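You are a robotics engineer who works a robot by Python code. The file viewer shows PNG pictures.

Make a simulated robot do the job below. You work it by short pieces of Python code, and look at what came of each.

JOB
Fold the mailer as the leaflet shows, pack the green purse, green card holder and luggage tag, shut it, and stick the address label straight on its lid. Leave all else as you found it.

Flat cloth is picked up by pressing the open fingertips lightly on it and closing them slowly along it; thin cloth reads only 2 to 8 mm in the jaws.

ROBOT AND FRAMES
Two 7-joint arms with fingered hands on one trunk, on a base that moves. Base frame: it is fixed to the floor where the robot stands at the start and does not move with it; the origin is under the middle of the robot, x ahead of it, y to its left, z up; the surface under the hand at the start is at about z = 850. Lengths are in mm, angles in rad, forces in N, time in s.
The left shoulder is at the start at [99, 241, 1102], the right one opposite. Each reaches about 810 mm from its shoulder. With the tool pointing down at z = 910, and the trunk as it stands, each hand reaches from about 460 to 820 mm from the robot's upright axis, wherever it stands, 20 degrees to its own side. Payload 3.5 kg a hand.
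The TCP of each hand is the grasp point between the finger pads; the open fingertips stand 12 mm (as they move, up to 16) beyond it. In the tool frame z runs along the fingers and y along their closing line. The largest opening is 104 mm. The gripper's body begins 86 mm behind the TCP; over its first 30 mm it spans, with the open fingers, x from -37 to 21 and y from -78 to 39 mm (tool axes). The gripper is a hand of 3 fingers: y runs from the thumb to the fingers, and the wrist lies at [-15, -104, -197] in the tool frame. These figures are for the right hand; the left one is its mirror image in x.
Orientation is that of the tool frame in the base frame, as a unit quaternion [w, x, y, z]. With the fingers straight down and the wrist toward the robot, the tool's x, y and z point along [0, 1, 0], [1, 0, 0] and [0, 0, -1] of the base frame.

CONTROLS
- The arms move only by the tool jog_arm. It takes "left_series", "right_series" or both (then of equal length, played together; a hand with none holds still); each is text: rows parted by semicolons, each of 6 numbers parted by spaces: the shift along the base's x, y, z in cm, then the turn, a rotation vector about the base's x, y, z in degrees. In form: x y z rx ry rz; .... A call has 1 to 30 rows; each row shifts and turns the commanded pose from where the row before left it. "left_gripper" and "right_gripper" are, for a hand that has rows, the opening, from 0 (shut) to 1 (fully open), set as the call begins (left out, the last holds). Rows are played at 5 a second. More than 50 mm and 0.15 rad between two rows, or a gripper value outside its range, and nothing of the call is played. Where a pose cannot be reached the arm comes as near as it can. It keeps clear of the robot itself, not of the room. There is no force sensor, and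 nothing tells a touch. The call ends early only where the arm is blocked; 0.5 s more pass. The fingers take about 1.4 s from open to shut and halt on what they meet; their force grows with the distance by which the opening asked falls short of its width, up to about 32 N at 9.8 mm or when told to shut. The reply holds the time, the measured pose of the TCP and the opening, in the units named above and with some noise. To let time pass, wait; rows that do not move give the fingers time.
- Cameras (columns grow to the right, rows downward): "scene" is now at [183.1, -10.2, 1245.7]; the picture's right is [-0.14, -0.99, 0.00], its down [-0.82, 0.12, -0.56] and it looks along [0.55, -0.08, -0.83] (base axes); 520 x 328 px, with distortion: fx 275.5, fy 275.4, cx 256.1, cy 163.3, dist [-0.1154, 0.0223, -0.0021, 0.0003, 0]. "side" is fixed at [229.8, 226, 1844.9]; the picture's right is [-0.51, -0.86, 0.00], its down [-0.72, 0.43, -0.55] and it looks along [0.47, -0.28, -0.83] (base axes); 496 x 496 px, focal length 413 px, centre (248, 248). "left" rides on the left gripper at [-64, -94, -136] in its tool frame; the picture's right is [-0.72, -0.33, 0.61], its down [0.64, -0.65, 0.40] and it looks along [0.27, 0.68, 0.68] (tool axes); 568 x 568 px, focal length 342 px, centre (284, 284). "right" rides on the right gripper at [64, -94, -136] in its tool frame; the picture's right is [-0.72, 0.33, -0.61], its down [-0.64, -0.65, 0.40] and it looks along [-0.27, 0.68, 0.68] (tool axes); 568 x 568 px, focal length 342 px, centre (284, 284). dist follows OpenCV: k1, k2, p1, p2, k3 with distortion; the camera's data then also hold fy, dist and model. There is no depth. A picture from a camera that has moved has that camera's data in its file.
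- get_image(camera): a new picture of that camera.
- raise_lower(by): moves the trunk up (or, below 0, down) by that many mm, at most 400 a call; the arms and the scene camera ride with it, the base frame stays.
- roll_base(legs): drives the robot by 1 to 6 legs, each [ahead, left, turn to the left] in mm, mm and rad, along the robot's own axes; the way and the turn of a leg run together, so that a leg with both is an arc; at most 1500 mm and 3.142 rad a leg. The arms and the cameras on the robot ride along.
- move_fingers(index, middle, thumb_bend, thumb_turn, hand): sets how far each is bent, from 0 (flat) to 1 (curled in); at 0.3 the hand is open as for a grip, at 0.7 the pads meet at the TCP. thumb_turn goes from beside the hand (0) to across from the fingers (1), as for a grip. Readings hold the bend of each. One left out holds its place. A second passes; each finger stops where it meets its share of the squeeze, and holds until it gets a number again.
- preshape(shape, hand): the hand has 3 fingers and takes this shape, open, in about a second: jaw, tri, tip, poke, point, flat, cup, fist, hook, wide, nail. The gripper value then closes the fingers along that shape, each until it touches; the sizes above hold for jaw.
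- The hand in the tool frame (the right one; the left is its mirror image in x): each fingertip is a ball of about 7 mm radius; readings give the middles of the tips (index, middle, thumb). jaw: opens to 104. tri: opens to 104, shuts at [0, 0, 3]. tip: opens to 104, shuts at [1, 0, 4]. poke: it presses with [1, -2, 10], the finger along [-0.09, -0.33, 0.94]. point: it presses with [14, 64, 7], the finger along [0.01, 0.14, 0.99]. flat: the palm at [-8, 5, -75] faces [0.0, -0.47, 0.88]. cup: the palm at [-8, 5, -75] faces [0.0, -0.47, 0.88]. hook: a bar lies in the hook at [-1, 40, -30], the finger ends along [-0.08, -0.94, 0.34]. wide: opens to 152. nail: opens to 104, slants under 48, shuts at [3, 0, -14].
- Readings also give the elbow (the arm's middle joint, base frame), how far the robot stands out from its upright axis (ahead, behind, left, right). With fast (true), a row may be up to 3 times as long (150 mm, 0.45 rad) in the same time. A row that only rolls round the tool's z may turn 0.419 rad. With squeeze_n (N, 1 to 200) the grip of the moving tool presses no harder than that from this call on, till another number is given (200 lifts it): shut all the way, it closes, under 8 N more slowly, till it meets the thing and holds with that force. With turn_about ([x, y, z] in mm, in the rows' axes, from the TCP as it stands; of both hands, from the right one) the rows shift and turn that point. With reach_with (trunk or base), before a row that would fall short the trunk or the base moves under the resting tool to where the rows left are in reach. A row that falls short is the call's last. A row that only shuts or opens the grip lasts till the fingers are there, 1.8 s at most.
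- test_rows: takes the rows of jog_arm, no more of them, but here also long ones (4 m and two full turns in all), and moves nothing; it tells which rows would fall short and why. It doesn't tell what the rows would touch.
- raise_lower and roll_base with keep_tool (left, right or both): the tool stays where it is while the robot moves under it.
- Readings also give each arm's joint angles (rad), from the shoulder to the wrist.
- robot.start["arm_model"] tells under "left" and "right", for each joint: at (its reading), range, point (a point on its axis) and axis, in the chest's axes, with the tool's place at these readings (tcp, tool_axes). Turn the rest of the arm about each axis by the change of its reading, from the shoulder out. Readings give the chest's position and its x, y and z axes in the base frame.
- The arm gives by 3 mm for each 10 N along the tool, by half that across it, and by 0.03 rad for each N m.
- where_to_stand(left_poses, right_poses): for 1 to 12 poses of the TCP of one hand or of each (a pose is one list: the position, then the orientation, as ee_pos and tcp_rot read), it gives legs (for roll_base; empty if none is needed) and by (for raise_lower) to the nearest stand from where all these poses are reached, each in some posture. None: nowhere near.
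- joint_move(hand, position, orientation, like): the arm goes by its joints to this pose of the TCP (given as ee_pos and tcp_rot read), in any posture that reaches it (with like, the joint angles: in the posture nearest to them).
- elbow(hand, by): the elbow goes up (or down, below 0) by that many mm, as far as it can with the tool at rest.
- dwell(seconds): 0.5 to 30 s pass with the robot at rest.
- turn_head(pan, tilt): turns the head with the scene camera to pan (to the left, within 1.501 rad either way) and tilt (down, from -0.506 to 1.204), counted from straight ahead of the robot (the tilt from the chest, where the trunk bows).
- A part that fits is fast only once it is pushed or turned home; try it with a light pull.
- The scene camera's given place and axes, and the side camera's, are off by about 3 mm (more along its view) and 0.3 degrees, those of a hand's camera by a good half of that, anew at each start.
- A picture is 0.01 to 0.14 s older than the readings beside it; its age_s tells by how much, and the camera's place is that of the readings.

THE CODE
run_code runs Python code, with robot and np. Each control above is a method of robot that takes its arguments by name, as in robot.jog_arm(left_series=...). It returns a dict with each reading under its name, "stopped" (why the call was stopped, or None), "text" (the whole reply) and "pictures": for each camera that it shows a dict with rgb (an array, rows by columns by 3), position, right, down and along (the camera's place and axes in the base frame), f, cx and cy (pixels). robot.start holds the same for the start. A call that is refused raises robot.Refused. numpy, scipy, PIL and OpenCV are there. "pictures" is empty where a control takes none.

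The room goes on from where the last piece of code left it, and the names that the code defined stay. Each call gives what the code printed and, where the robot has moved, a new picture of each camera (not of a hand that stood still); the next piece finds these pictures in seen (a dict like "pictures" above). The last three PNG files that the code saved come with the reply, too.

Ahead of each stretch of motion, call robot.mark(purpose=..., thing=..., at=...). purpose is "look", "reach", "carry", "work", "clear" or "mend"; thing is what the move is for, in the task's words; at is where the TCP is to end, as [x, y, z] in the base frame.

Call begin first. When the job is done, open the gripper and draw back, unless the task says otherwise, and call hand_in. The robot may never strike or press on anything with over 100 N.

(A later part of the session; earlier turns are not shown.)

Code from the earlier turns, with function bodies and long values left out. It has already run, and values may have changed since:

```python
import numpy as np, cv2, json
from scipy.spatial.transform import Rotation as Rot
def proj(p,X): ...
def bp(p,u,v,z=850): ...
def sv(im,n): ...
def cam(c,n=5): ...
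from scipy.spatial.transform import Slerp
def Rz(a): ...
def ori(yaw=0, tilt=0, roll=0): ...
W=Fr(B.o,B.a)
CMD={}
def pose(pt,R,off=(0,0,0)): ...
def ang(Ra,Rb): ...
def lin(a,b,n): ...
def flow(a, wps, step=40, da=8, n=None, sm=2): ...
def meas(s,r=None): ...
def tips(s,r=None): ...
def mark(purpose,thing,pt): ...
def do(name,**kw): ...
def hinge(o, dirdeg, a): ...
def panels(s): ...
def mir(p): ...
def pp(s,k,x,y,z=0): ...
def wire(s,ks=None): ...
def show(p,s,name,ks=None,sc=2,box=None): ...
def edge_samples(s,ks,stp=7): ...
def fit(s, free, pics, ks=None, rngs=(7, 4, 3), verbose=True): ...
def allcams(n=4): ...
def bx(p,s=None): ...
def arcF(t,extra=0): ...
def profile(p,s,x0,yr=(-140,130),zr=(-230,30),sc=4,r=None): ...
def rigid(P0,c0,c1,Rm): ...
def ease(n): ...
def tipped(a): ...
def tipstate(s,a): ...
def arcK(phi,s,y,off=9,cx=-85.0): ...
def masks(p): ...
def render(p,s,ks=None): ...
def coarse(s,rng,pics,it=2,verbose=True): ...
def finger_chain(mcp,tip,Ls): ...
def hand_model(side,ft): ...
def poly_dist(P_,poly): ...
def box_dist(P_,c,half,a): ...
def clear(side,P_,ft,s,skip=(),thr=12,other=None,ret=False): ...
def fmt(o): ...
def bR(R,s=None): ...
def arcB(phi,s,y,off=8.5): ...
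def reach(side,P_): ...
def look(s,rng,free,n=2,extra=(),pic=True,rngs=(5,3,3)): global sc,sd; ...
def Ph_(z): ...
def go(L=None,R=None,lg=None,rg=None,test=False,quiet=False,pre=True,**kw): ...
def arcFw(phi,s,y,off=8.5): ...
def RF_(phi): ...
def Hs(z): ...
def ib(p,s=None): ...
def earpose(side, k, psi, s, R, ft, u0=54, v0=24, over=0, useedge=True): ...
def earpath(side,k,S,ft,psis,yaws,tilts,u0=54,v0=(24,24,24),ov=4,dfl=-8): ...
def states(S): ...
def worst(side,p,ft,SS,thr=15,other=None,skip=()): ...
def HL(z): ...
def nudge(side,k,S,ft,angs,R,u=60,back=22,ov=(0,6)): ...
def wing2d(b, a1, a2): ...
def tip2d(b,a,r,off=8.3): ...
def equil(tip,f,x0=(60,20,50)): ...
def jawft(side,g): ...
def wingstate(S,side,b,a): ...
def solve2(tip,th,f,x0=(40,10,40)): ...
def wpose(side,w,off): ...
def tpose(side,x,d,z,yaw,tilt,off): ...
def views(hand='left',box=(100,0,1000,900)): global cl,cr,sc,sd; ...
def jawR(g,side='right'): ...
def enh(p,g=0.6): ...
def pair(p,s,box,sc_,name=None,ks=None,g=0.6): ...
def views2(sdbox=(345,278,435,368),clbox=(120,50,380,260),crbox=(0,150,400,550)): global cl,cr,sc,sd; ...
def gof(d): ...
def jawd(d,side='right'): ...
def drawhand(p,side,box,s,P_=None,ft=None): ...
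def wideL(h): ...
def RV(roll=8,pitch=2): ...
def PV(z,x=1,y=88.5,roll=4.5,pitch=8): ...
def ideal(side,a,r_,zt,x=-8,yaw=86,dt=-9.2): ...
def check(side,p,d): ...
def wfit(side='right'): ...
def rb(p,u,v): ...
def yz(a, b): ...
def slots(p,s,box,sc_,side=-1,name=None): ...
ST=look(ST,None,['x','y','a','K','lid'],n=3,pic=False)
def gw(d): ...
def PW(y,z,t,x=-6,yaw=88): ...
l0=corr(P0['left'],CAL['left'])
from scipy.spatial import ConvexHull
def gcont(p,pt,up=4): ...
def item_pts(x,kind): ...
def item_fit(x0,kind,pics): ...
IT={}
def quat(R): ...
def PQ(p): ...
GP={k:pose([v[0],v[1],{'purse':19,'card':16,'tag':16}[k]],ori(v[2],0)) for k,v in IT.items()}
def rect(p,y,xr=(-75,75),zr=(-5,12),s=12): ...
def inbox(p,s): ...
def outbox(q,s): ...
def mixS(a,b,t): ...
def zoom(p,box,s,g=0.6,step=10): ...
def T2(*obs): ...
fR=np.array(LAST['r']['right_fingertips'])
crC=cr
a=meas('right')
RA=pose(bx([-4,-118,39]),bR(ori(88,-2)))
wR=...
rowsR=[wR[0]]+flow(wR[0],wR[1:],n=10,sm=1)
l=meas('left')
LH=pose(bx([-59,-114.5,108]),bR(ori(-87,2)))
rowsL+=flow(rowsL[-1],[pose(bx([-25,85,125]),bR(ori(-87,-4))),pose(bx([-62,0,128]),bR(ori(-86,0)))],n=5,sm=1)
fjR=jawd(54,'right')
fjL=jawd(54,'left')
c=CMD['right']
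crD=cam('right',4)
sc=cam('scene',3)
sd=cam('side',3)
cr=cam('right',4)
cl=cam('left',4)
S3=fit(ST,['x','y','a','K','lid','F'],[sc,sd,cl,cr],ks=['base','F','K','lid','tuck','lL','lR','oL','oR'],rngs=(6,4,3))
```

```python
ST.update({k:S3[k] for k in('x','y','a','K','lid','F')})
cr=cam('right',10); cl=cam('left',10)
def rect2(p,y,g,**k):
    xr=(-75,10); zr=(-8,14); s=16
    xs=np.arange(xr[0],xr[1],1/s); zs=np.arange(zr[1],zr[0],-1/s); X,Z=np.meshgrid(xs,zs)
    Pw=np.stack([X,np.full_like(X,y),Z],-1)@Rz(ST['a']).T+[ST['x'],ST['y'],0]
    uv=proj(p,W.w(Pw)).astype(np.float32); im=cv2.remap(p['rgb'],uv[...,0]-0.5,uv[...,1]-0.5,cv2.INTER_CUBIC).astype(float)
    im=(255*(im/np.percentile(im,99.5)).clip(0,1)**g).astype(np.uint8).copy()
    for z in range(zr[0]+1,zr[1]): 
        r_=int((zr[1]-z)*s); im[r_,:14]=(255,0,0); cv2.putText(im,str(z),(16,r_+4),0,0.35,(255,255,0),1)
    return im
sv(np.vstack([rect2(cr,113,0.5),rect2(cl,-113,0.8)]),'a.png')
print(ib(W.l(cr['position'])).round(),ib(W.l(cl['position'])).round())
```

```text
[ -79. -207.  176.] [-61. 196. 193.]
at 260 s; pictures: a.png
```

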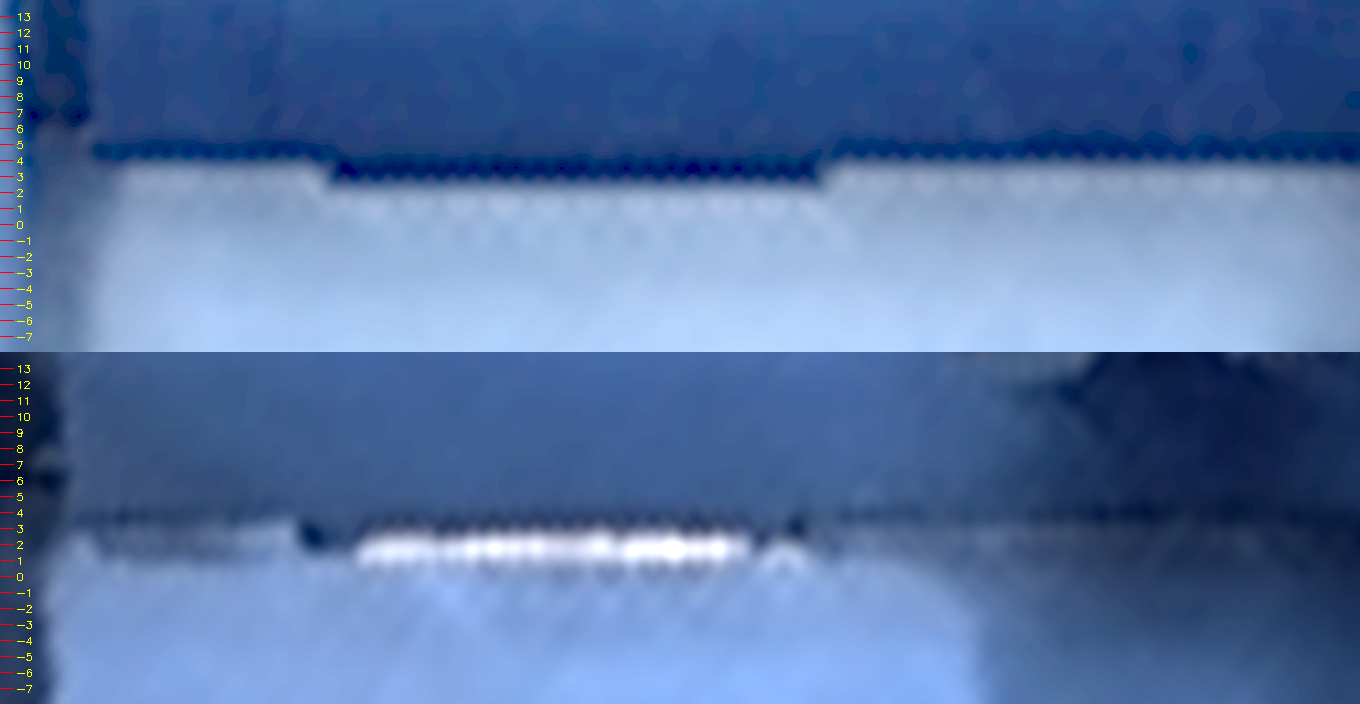

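```python
CMD['right']=meas('right'); CMD['left']=meas('left'); l=CMD['left']
RA=pose(bx([-3,-118.5,39]),bR(ori(88,-4)))
mark('work','right inner wall of the mailer: press it out against the ears',RA[0])
r=go(R=lin(CMD['right'],RA,2)+[RA,RA],L=[(l[0]+[0,-2,z],l[1]) for z in(12,32,52,66)],rg=0,squeeze_n=200)
print(ib(tips('right')).round(1))
fRp=np.array(r['right_fingertips']); JL=np.array([[-6,1,3],[11,1,3],[0,-1,2.]])
LH=pose(bx([-58,-114,106]),bR(ori(-87,2)))
rowsL=flow(CMD['left'],[pose(bx([-35,80,128]),bR(ori(-87,-4))),pose(bx([-70,0,128]),bR(ori(-86,0))),pose(bx([-72,-75,120]),bR(ori(-86,2))),LH],n=8,sm=1)
for p in rowsL: print(ib(p[0]).round(),fmt(clear('left',p,JL,ST,thr=14,other=(meas('right'),fRp))))
mark('reach','right side wall of the mailer: its top',LH[0])
r=go(L=rowsL,lg=0)
cr=cam('right',4); cl=cam('left',4)
sv(np.hstack([zoom(cr,(130,170,310,330),5),zoom(cl,(280,310,460,470),5,0.5)]),'a.png')
```

```text
left T [-44.7 133.2 110.5] ypr [-88.1  -8.1   0.3] err [-0.6 -0.   0.6] aerr [0. 0. 0.] gap 38.1 bend [0.55, 0.55, 0.56, 1.0]
   tips [[-49.5, 108.3, 102.5], [-32.8, 108.6, 103.1], [-45.7, 159.2, 111.0]] q [1.178, 0.356, -0.754, 1.25, 1.29, -1.62, -0.895]
right T [ -44.3 -101.2   38.3] ypr [89.3 -4.   0.2] err [ 1.4  2.  -0.7] aerr [-0.   0.2  0. ] gap 0.7 bend [0.69, 0.7, 0.68, 1.0]
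   tips [[-51.1, -94.4, 33.4], [-34.4, -94.2, 34.1], [-44.4, -113.2, 36.1]] q [1.169, 0.382, -1.005, 1.131, -1.672, 1.335, 2.131]
[[  -8.3 -109.6   33.4]
 [   8.4 -109.7   34.1]
 [  -2.  -128.5   36.1]]
[-18.  95. 120.] 
[-37.  70. 126.] 
[-52.  42. 128.] 
[-63.  11. 127.] 
[-69. -20. 126.] 
[-70. -53. 122.] 
[-67. -84. 115.] 
[ -58. -114.  106.] otherhand/middle:11.9
left T [-103.8 -100.1  104.9] ypr [-85.5   1.9  -0.5] err [-3.1 -0.1 -1.1] aerr [0.1 0.5 0.2] gap 0.1 bend [0.72, 0.72, 0.73, 1.0]
   tips [[-109.6, -101.0, 102.6], [-91.9, -101.8, 103.3], [-101.2, -103.1, 104.5]] q [1.134, -0.024, -0.902, 1.267, 1.131, -1.349, -0.522]
at 265 s; pictures: scene, right, left, side, a.png
```

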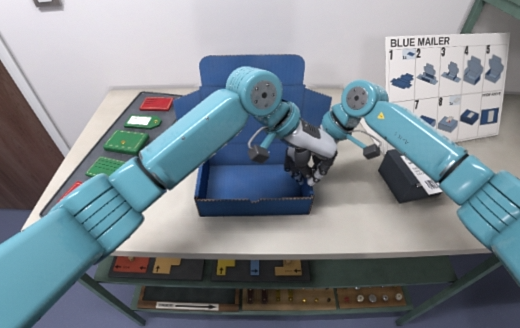

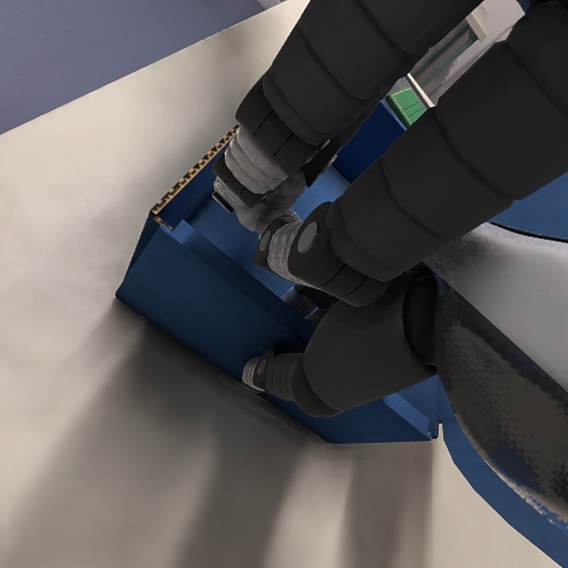

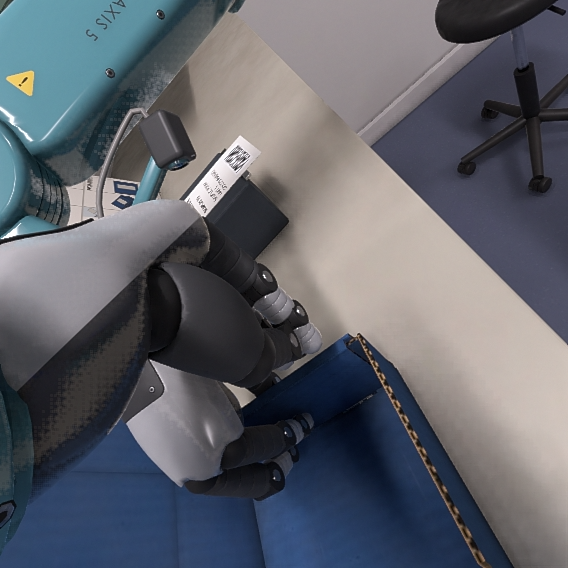

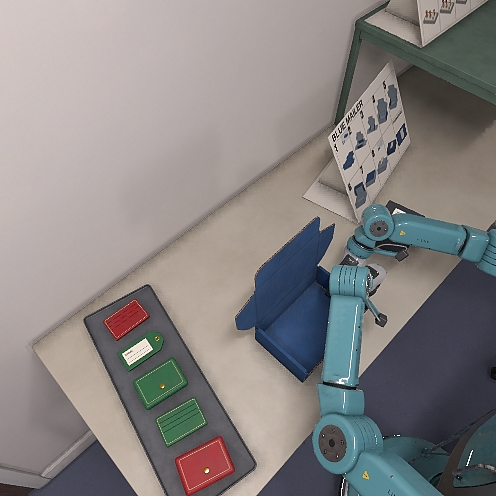

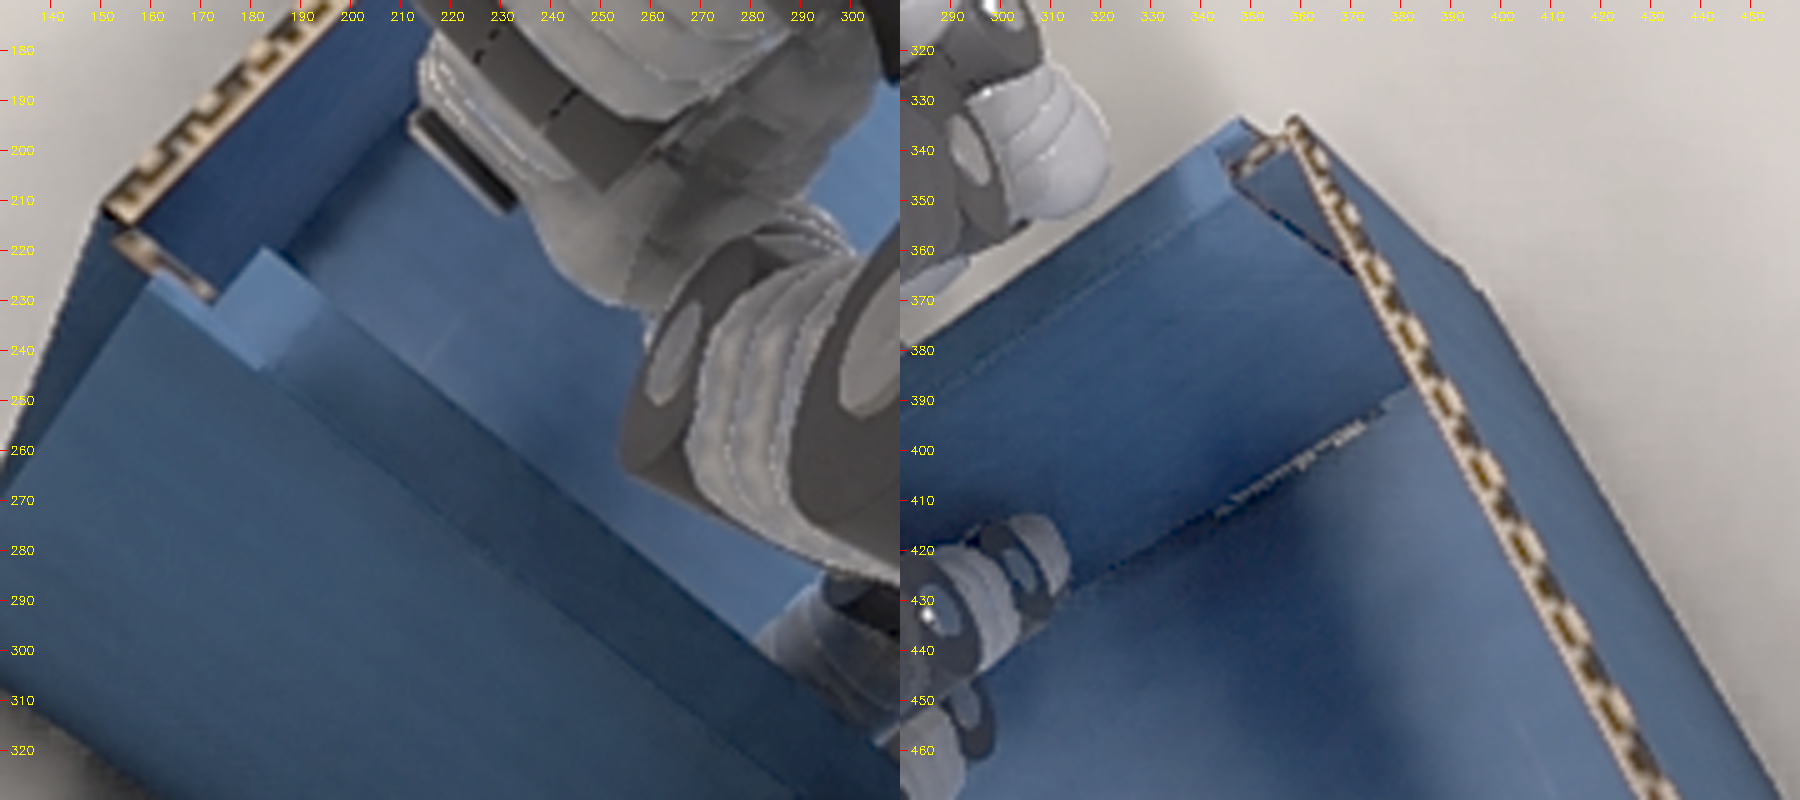

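```python
for nm,a,b in[('inner top',(182.7,219),(346.5,350)),('outer top',(159.5,227),(348,333.5))]:
    X,e=T2((cr,*a),(cl,*b)); print(nm,X.round(1),e, W.l(bp(cr,*a,850+X[2])).round(1),W.l(bp(cl,*b,850+X[2])).round(1))
print(tips('left').round(1),tips('right').round(1))
print(proj(cr,W.w(tips('left'))).round(1),proj(cl,W.w(tips('left'))).round(1))
```

```text
inner top [-114.5 -101.9   72.7] [1.3, 1.3] [-113.2 -101.3   72.7] [-115.9 -102.1   72.7]
outer top [-118.8 -110.8   71.8] [1.8, 1.8] [-117.1 -110.2   71.8] [-120.6 -111.2   71.8]
[[-109.6 -101.   102.6]
 [ -91.9 -101.8  103.3]
 [-101.2 -103.1  104.5]] [[ -50.5  -94.8   33.5]
 [ -34.5  -94.    34.2]
 [ -44.5 -113.    36.2]]
[[228.4 179.1]
 [270.2 217.8]
 [249.  198.1]] [[308.9 340.6]
 [282.3 356.5]
 [293.3 344.8]]
at 265 s; pictures: none, as the robot has not moved
```

```python
CMD['left']=meas('left'); l=CMD['left']
rows=[(l[0]+[4,-1.2,-dz],l[1]) for dz in(14,21,27,33,37)]
mark('work','right side wall of the mailer: press its top down',rows[-1][0])
clA=cl
r=go(L=rows)
cr=cam('right',4); clB=cam('left',4)
print(tips('right').round(1))
sv(np.hstack([zoom(cr,(130,170,310,330),5),zoom(clB,(270,310,450,470),5,0.5)]),'a.png')
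```

```text
left T [ -98.1 -105.4   85.6] ypr [-86.1   2.9  -0.2] err [ 1.7 -4.1 17.7] aerr [-1.  -0.4 -0.6] gap 0.1 bend [0.72, 0.71, 0.74, 1.0]
   tips [[-104.8, -104.8, 83.2], [-89.7, -108.8, 84.2], [-97.0, -107.1, 85.6]] q [1.143, -0.016, -0.97, 1.199, 1.189, -1.253, -0.578]
[[ -50.7  -95.    33.3]
 [ -34.7  -94.3   34.1]
 [ -44.8 -113.3   36.1]]
at 266 s; pictures: scene, left, side, a.png
```

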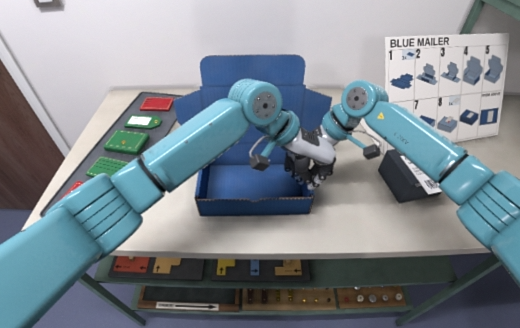

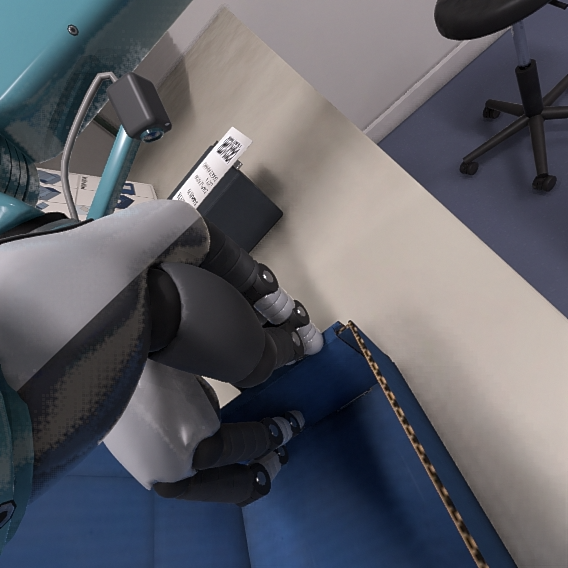

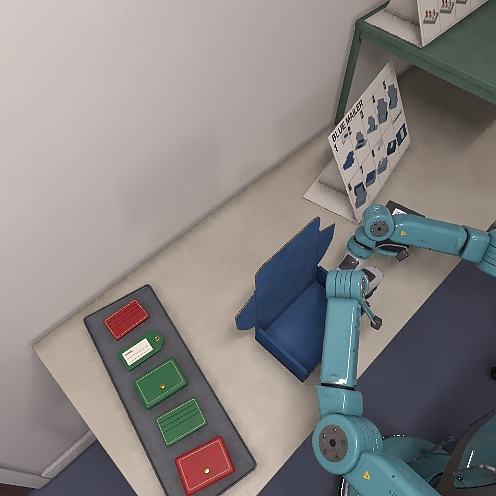

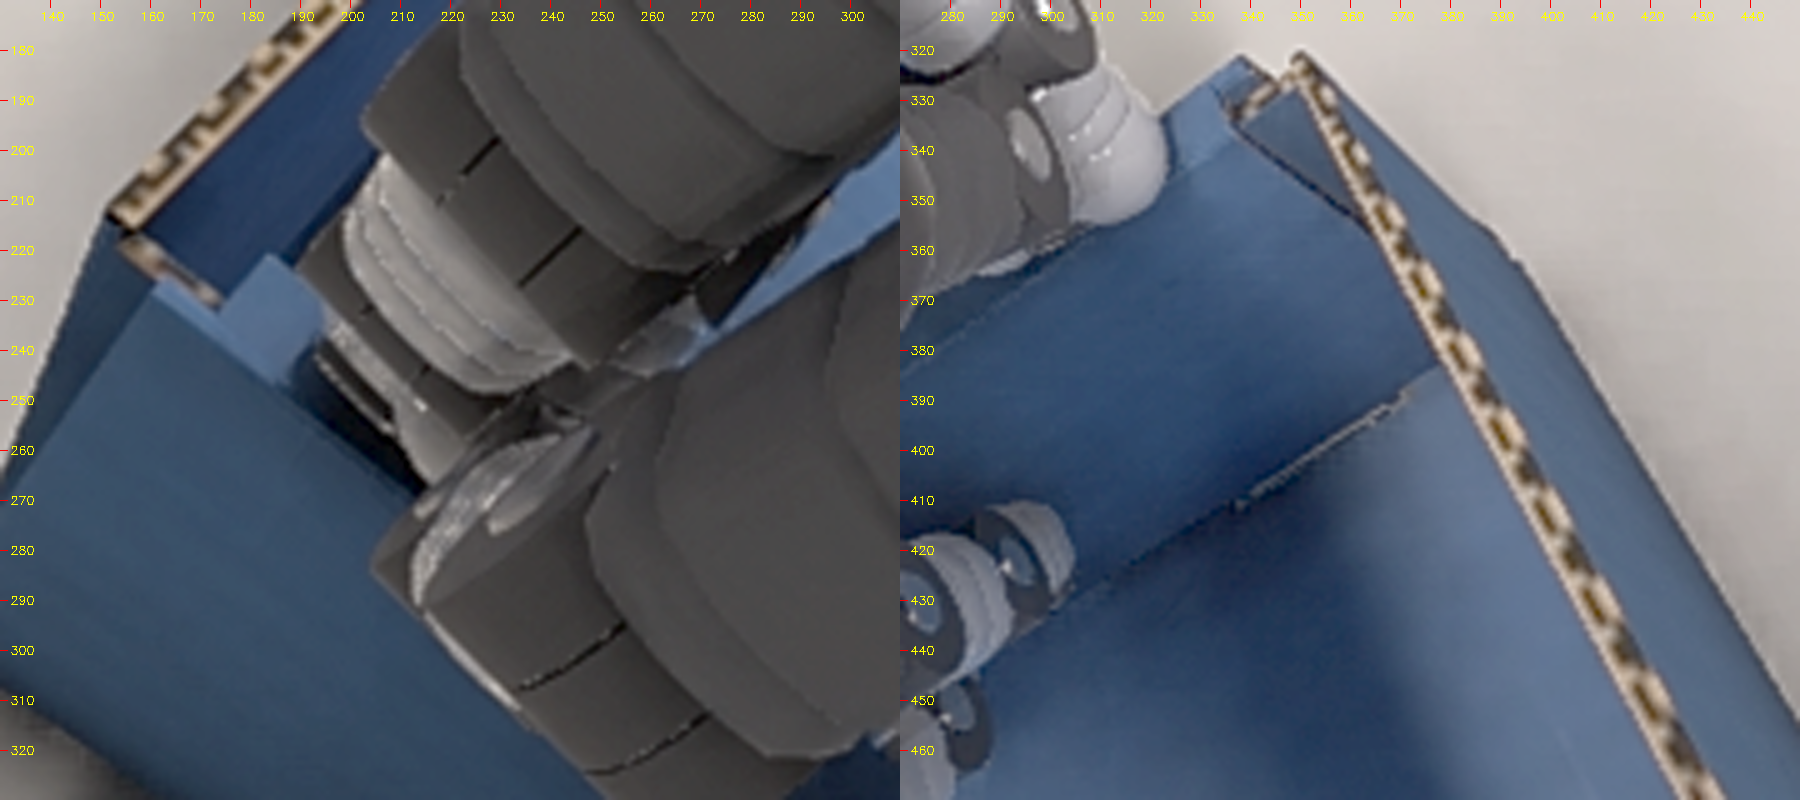

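```python
a=CMD['right']; mark('clear','right side wall of the mailer',a[0]+[6,0,6])
r=go(R=[(a[0]+[1,1,1],a[1]),(a[0]+[4,1,3],a[1]),(a[0]+[6,1,6],a[1])],rg=gof(56))
print(tips('left').round(1))
cl=cam('left',5); cr=cam('right',3)
sv(np.hstack([zoom(clB,(270,310,450,470),5,0.5),zoom(cl,(270,310,450,470),5,0.5)]),'a.png')
```

```text
right T [ -38.3 -100.4   44.2] ypr [89.3 -4.3  0. ] err [ 1.3  1.8 -0.8] aerr [-0.3  0.   0.1] gap 43.8 bend [0.53, 0.53, 0.52, 1.0]
   tips [[-43.7, -71.6, 37.6], [-26.5, -72.3, 37.7], [-38.4, -129.4, 42.9]] q [1.196, 0.367, -1.004, 1.096, -1.667, 1.349, 2.121]
[[-104.6 -104.8   83. ]
 [ -89.5 -108.8   84. ]
 [ -96.8 -107.2   85.4]]
at 268 s; pictures: scene, right, side, a.png
```

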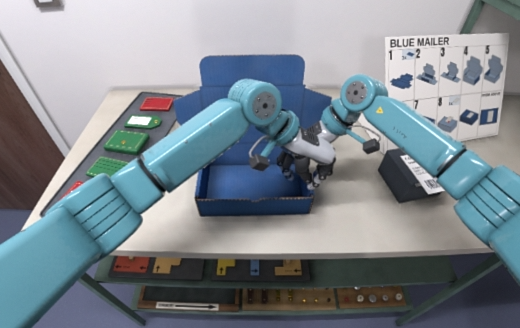

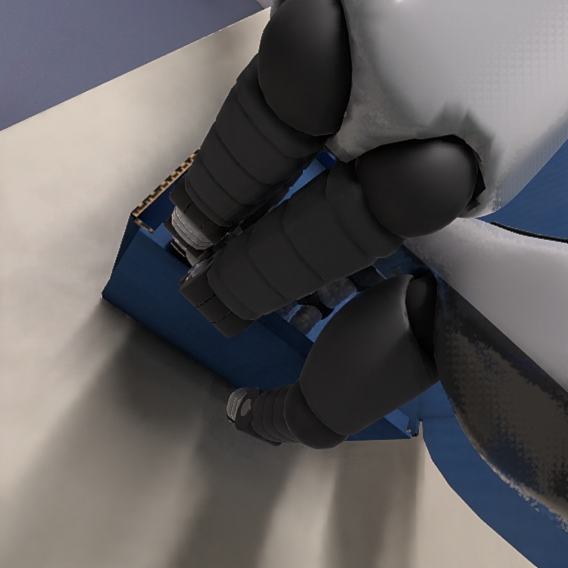

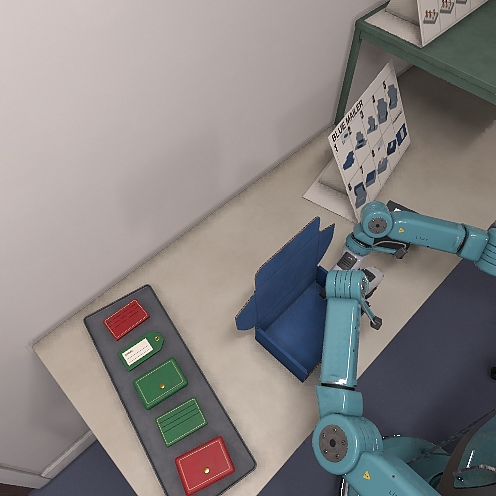

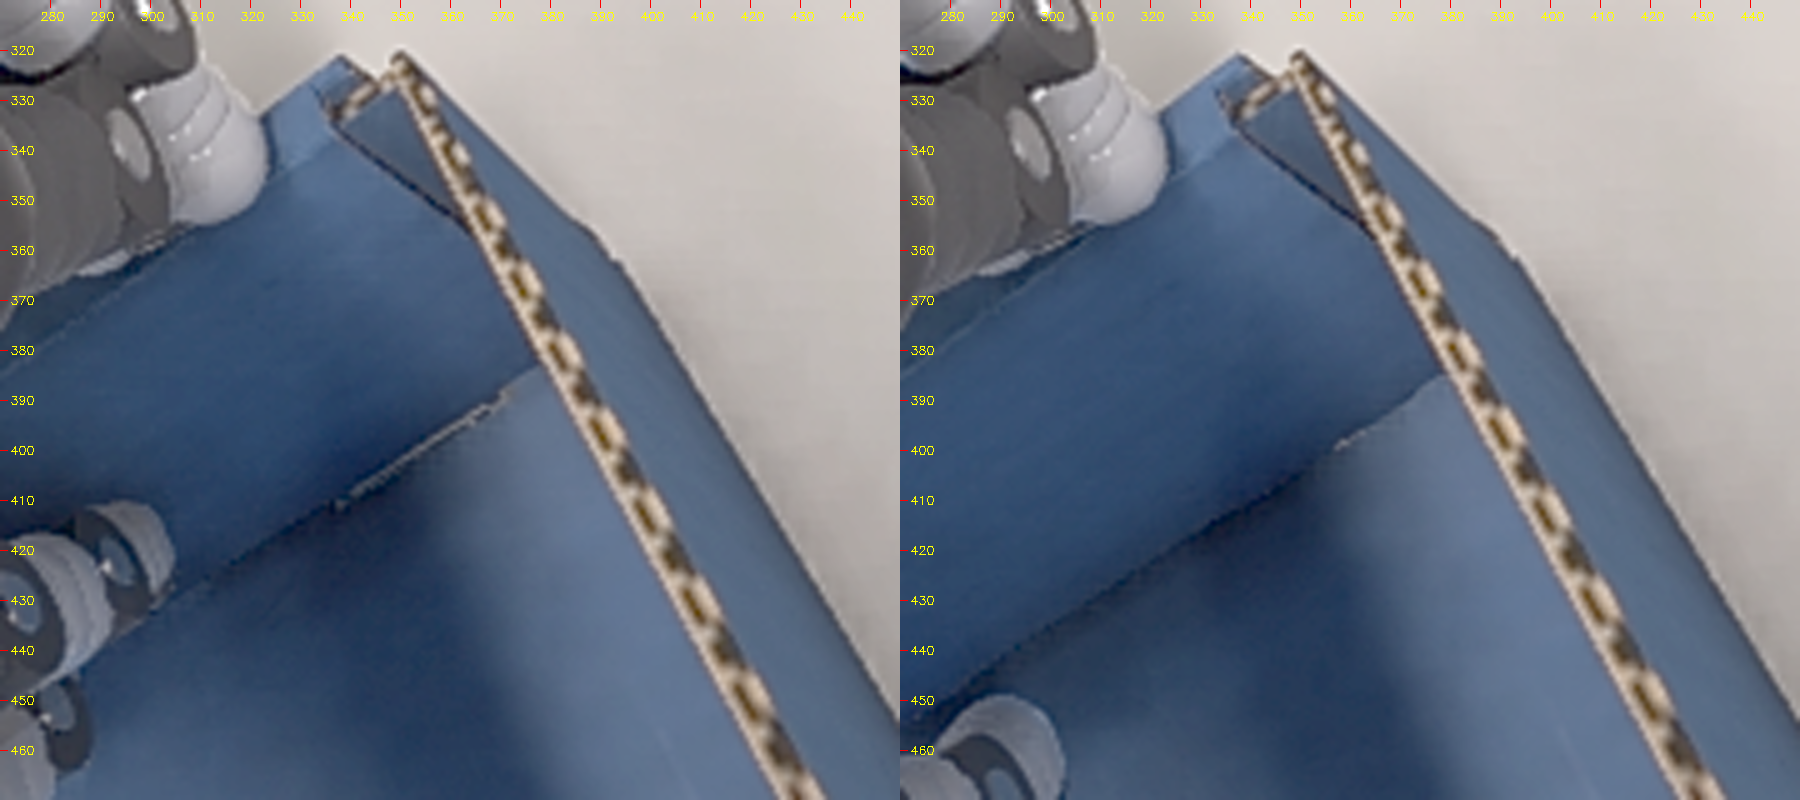

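```python
c=CMD['left']; m=meas('left')
mark('clear','right side wall of the mailer',m[0]+[0,0,20])
r=go(L=[(c[0]+[1,-2,19],c[1]),(m[0]+[-2,3,20],c[1])],quiet=True); CMD['left']=meas('left')
mark('reach','green purse',[0,313,150])
w1=pose([-105,85,118],ori(-80,0))
rowsL=flow(CMD['left'],[pose([-112,-50,120],ori(-86,0)),w1],n=5,sm=1)
r=go(L=rowsL,lg=gw(100))
cl=cam('left',8); sd=cam('side',6); sc=cam('scene',2); cr=cam('right',6)
S3=fit(ST,['x','y','a','K','lid','F'],[sc,sd,cl,cr],ks=['base','F','K','lid','tuck','lL','lR','oL','oR'],rngs=(5,3,3)); ST.update({k:S3[k] for k in('x','y','a','K','lid','F')})
sv(np.vstack([rect2(cr,113,0.5),rect2(cl,-113,0.8)]),'a.png'); sv(zoom(sd,(270,250,390,370),7),'b.png')
```

```text
left T [-105.4   83.   120. ] ypr [-79.5   0.2   0.3] err [-0.4 -2.   2. ] aerr [-0.1 -0.3  0.5] gap 86.0 bend [0.37, 0.38, 0.36, 0.98]
   tips [[-101.8, 31.9, 116.5], [-85.8, 36.4, 116.5], [-115.2, 133.4, 116.7]] q [1.04, 0.478, -0.784, 1.684, 1.314, -1.443, -0.497]
537 medres 0.41 {'x': '-46.7+-0.1', 'y': '13.5+-0.1', 'a': '1.7+-0.1', 'K': '83.9+-0.5', 'lid': '1.0+-0.7', 'F': '86.7+-0.1'}
at 271 s; pictures: scene, left, side, a.png, b.png
```

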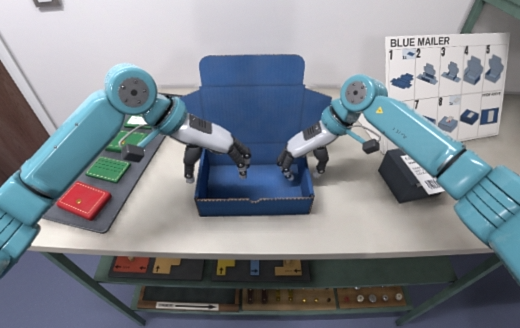

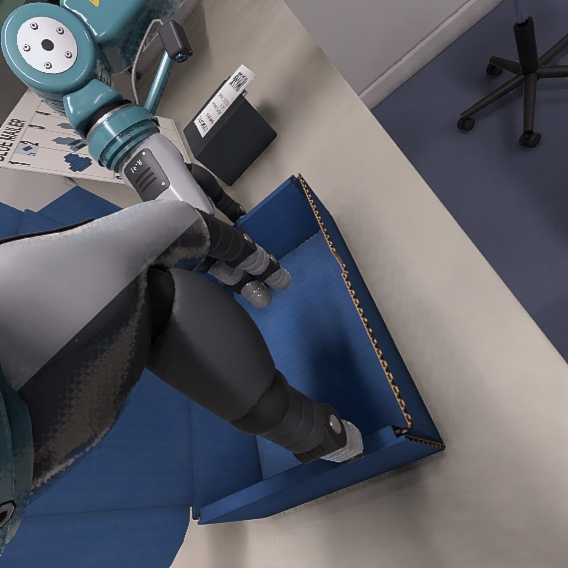

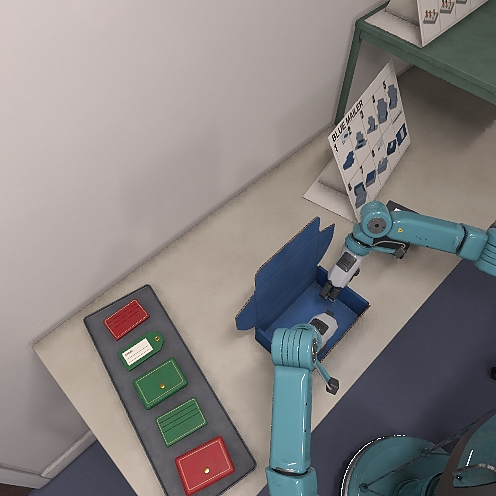

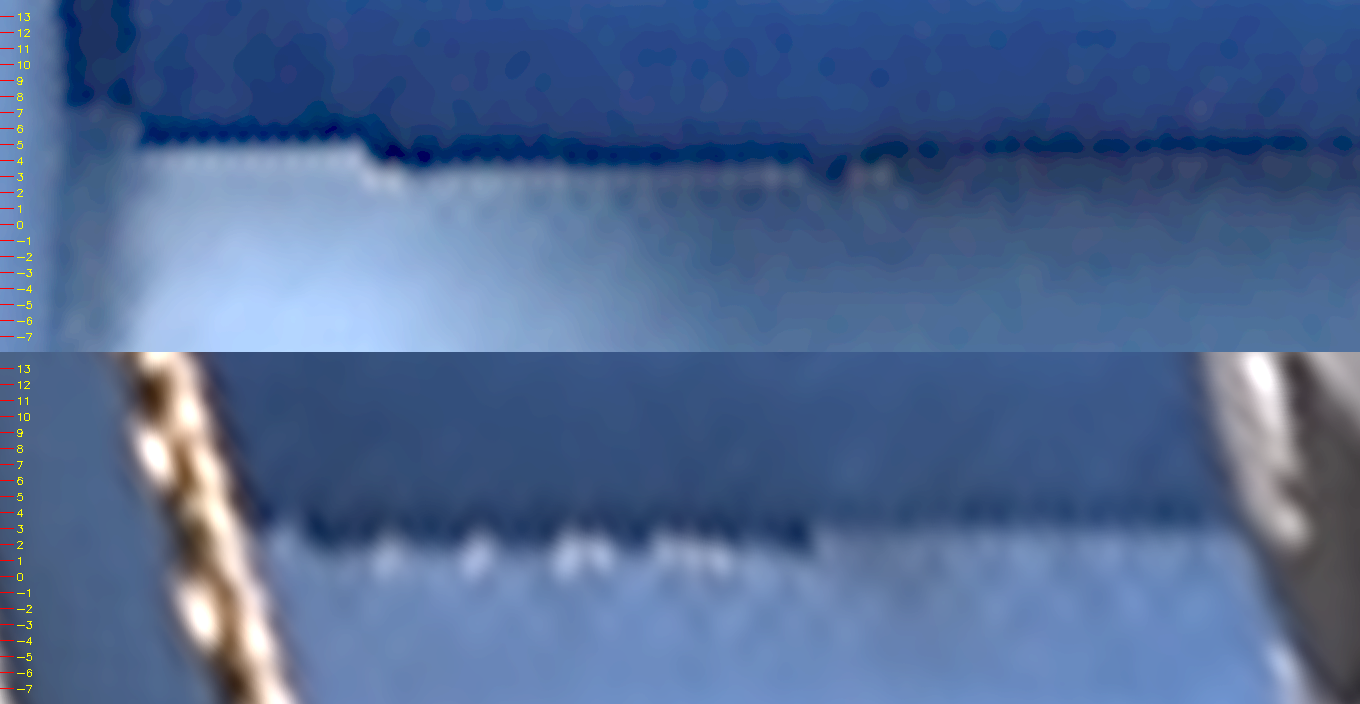

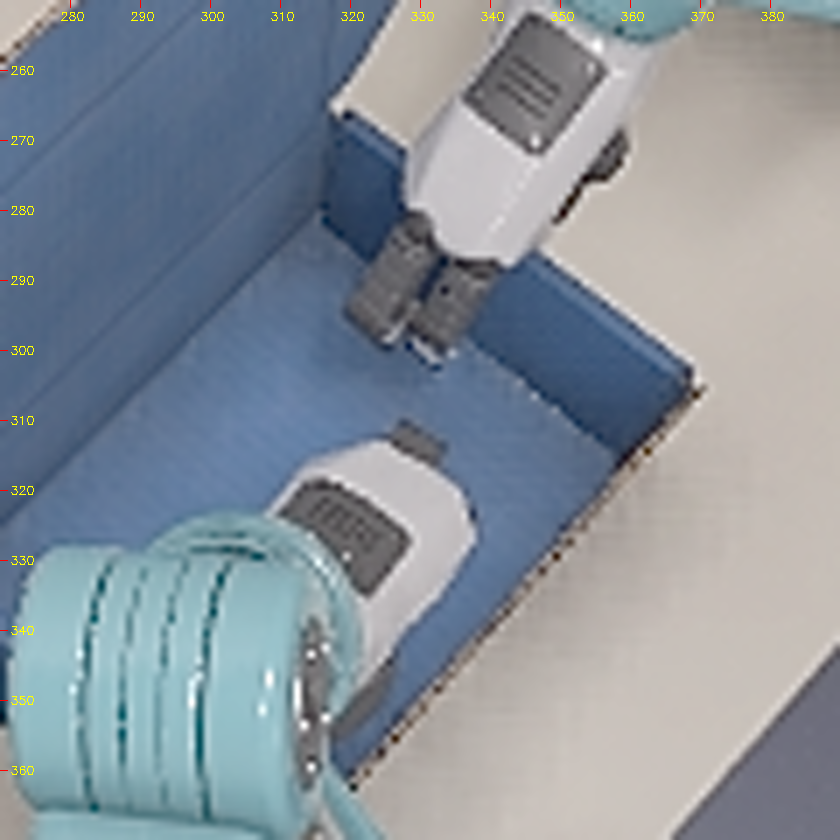

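```python
def HS(side,psi,pitch=10):
    sg=1 if side=='right' else -1
    return Rz(sg*(psi-90))@ori(0,0,sg*(90-pitch))
SH=np.array([100,70,0.])
a=meas('right')
PK=pose(np.array([-60,-225,215])-SH,HS('right',88,25))
sl=Slerp([0,1],Rot.from_matrix([a[1],PK[1]]))
print(ang(a[1],PK[1]))
wR=[(a[0]+[-2,-2,70],a[1]),(a[0]+[-35,-50,125],sl(0.25).as_matrix()),PK]
rowsR=lin(a,wR[0],2)+flow(wR[0],wR[1:],step=35,da=8,sm=1)
fjR=jawd(57,'right')
for p in rowsR: print(p[0].round(),fmt(clear('right',p,fjR,ST,thr=25)))
print(reach('right',rowsR))
LHV=pose(GP['purse'][0]*[1,1,0]+[0,0,135]-SH,GP['purse'][1])
rowsL=flow(CMD['left'],[pose([-85,200,140],ori(-50,0)),LHV],n=len(rowsR),sm=2)
fjL=jawd(100,'left')
for p in rowsL: 
    c=fmt(clear('left',p,fjL,ST,thr=30))
    if c: print(p[0].round(),c)
print(reach('left',rowsL),len(rowsR))
print(robot.start['arm_model']['right'].keys() if isinstance(robot.start['arm_model']['right'],dict) else robot.start['arm_model']['right'])
print(robot.start['arm_model']['right'])
```

```text
109.7699294977469
[ -39. -101.   79.] oR/thtip:15.0 sR/thtip:15.0 sR/midtip:18.3 iR/midtip:18.3 iR/idxtip:18.8 sR/idxtip:18.9 iR/thtip:21.9 KR/thtip:22.6 KR/midtip:24.0
[ -40. -102.  114.] 
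[ -49. -116.  130.] 
[ -59. -130.  146.] 
[ -68. -143.  160.] 
[ -77. -157.  170.] 
[ -85. -171.  176.] 
[ -93. -185.  180.] 
[-102. -199.  184.] 
[-110. -212.  189.] 
[-118. -226.  193.] 
[-127. -240.  198.] 
[-135. -254.  202.] 
[-143. -267.  206.] 
[-152. -281.  211.] 
[-160. -295.  215.] 
every row is in reach
every row is in reach 16
dict_keys(['at', 'range', 'point', 'axis', 'slides', 'tcp', 'tool_axes'])
{'at': [1.78303, 0.64926, -0.8704, 2.04483, 1.19974, -2.00992, 1.12731], 'range': [[-1.15192, 2.96706], [-0.40143, 2.56563], [-2.56563, 2.56563], [0.03491, 2.51327], [-2.86234, 2.86234], [-2.00713, 2.00713], [-3.00197, 3.00197]], 'point': [[20.0, -173.5, 0.0], [20.0, -240.5, 0.0], [90.5, -295.2, 15.2], [263.9, -405.4, 71.5], [281.4, -340.0, 136.2], [267.3, -185.1, 244.2], [309.3, -185.1, 208.7]], 'axis': [[0.0, -1.0, 0.0], [0.2107, 0.0, -0.9776], [0.7787, -0.6046, 0.1678], [-0.542, -0.5134, 0.6653], [-0.0742, 0.8178, 0.5707], [0.5836, -0.4284, 0.6898], [0.7635, 0.0, -0.6459]], 'slides': [False, False, False, False, False, False, False], 'tcp': [412.8, -170.1, 74.9], 'tool_axes': [[-0.0004, 1.0, -0.0005], [0.9753, 0.0006, 0.221], [0.221, -0.0004, -0.9753]]}
at 271 s; pictures: scene, side
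```

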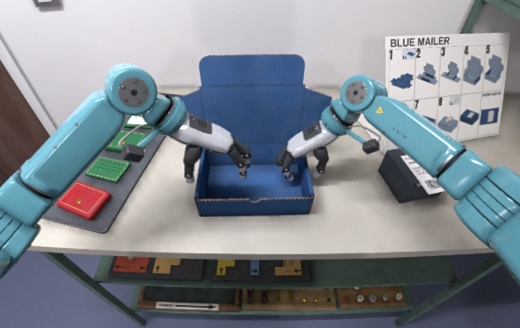

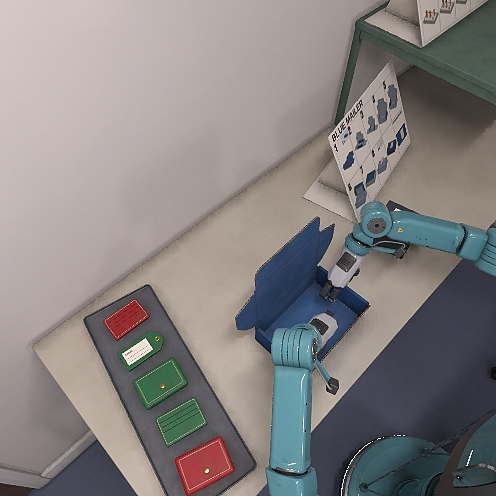

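```python
CMD['right']=meas('right')
mark('reach','green purse',LHV[0]+SH)
r=go(L=rowsL,R=rowsR)
r=do('roll_base',legs=[[100,70,0]])
print(r['text'][:300])
x,y,h=r['robot x, y, heading']; print(W.l([x,y,850]).round(1),np.degrees(h)-13.77)
for s in('left','right'): CMD[s]=meas(s); print(s,CMD[s][0].round(1))
cl=cam('left',3); sd=cam('side',3); sc=cam('scene',3)
for k in GP: print(k,reach('left',[(GP[k][0]+[0,0,60],GP[k][1]),GP[k]]))
sv(cv2.resize(cl['rgb'],None,fx=2,fy=2,interpolation=cv2.INTER_CUBIC),'a.png')
```

```text
left T [  6.7 301.7 134.4] ypr [-10.9   0.4  -0.1] err [ 0.6 -1.2 -0.6] aerr [-0.2 -0.4 -0. ] gap 86.0 bend [0.37, 0.38, 0.36, 0.98]
   tips [[55.6, 286.4, 131.2], [57.2, 303.0, 131.0], [-43.9, 310.9, 130.9]] q [1.014, 0.742, -0.618, 1.573, 0.866, -1.346, 0.279]
right T [-159.5 -295.5  214.1] ypr [-1.8  0.4 64.9] err [ 0.5 -0.5 -0.9] aerr [-0.1 -0.2 -0.2] gap 43.8 bend [0.53, 0.53, 0.52, 1.0]
   tips [[-130.2, -290.1, 217.4], [-130.9, -297.5, 201.9], [-188.2, -291.4, 212.3]] q [0.55, 1.707, -0.803, 1.991, -0.037, 0.456, 2.686]
clock: 275.8
left_ee_pos: [564.7, 263.0, 984.1]
left_tcp_rot: [0.001, 0.689, 0.725, 0.0]
left_finger_gap: 86.0
left_shape: wide
left_bend: [0.37, 0.38, 0.36, 0.98]
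left_fingertips: [[-5.8, 50.9, 3.6], [10.8, 49.3, 3.7], [-0.5, -51.4, 3.1]]
left_joint angles: [1.018, 0.74, -0.62, 1.571, 0.867, -1.353
[-495.2   74.     0. ] 0.15287442167900522
left [105.8 373.  134.1]
right [ -60.9 -225.9  216. ]
purse every row is in reach
card every row is in reach
tag every row is in reach
at 276 s; pictures: scene, right, left, side, a.png
```

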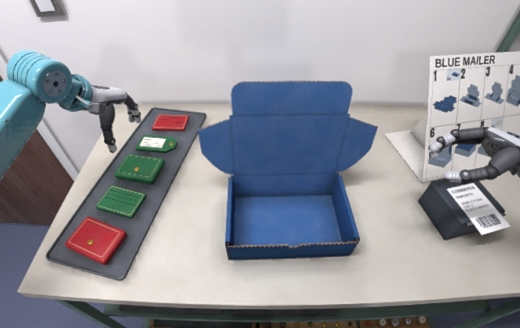

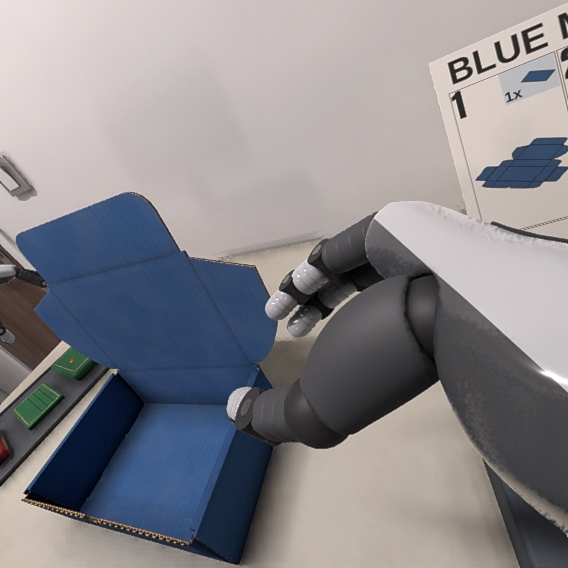

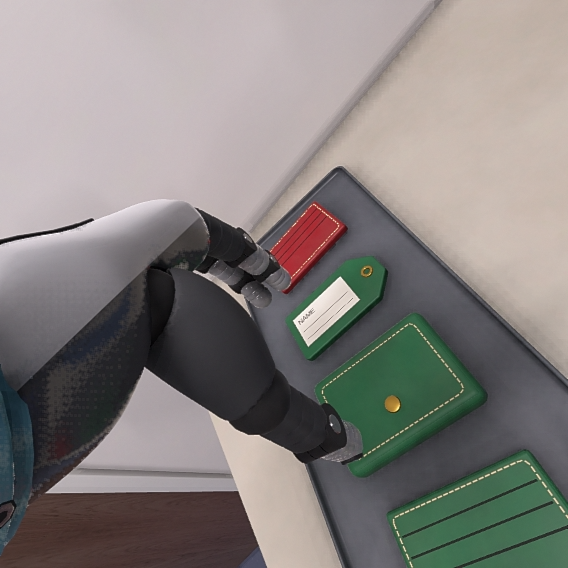

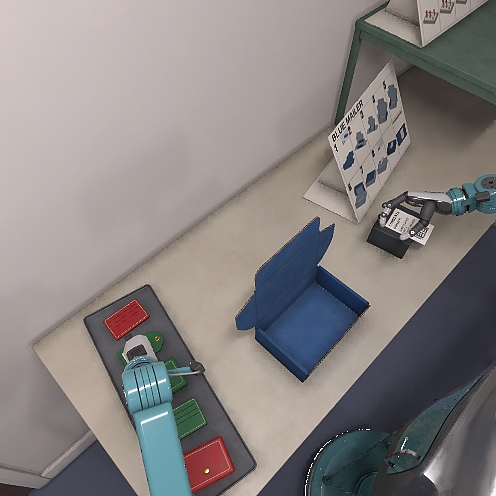

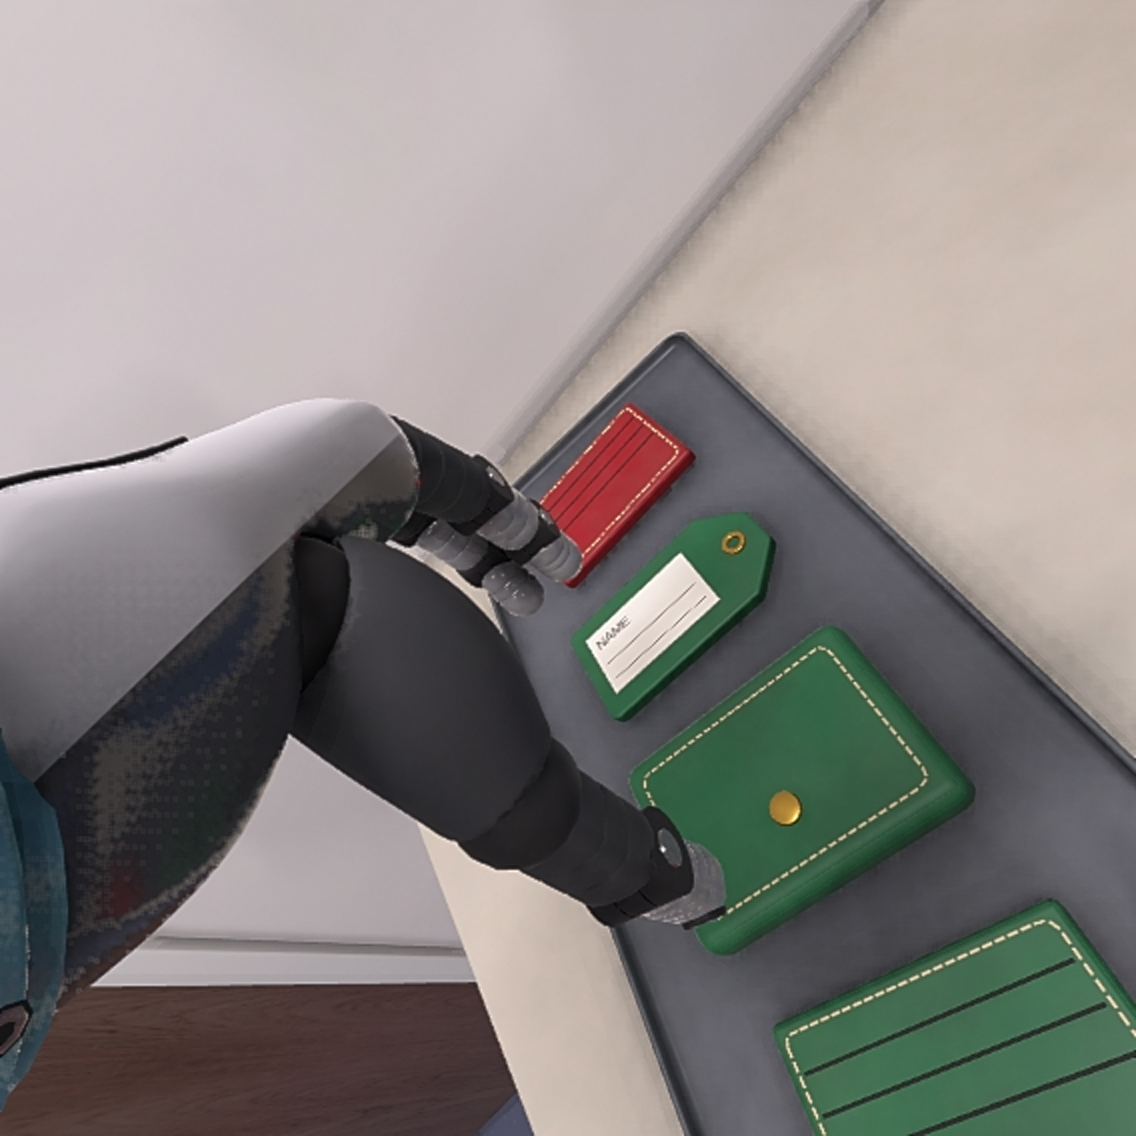

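```python
def drawit(p,its,s=2):
    im=cv2.resize(enh(p,0.8)['rgb'],None,fx=s,fy=s,interpolation=cv2.INTER_CUBIC).copy()
    for k,x in its.items():
        uv=proj(p,W.w(item_pts(x,k))); h=ConvexHull(uv); cv2.polylines(im,[(uv[h.vertices]*s).round().astype(np.int32)],True,(255,0,255),1)
    return im
sv(drawit(cl,IT)[400:1136,500:1136],'a.png')
t2=item_fit(IT['tag'][:-1],'tag',[cl,sc,l0])
S3=fit(ST,['x','y','a','K','lid','F'],[sc,sd,cam('right',2)],ks=['base','F','K','lid','tuck','lL','lR','oL','oR'],rngs=(5,3,3)); ST.update({k:S3[k] for k in('x','y','a','K','lid','F')})
ST.update(F=85.5)
for dx in(-2,0,2,4):
    p=pose(bx([dx,0,16]),bR(ori(0,0))); print(dx,fmt(clear('left',p,jawd(98,'left'),ST,thr=16)))
print(reach('left',[pose(bx([0,0,130]),bR(ori(0,0))),pose(bx([0,0,16]),bR(ori(0,0)))]))
```

```text
tag [204.1 352.6  -6.9  61.1 110.9   8.2  10.2  20.9  12.1   0.1] rms 0.37
630 medres 0.27 {'x': '-44.9+-0.1', 'y': '13.0+-0.1', 'a': '1.7+-0.1', 'K': '85.2+-0.4', 'lid': '-0.3+-0.5', 'F': '84.4+-0.3'}
-2 base/idxtip:2.8 base/thtip:2.9 base/midtip:3.0 table/idxtip:5.0 table/thtip:5.1 table/midtip:5.2 F/thumb:13.6 K/middle:13.8 K/midtip:14.3 F/thtip:14.6
0 base/idxtip:2.8 base/thtip:2.9 base/midtip:3.0 table/idxtip:5.0 table/thtip:5.1 table/midtip:5.2 K/middle:11.8 K/midtip:12.3 F/thumb:15.6
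2 base/idxtip:2.8 base/thtip:2.9 base/midtip:3.0 table/idxtip:5.0 table/thtip:5.1 table/midtip:5.2 K/middle:9.8 K/midtip:10.3
4 base/idxtip:2.8 base/thtip:2.9 base/midtip:3.0 table/idxtip:5.0 table/thtip:5.1 table/midtip:5.2 K/middle:7.8 K/midtip:8.4 lid/middle:15.9
every row is in reach
at 276 s; pictures: scene, side, a.png
```

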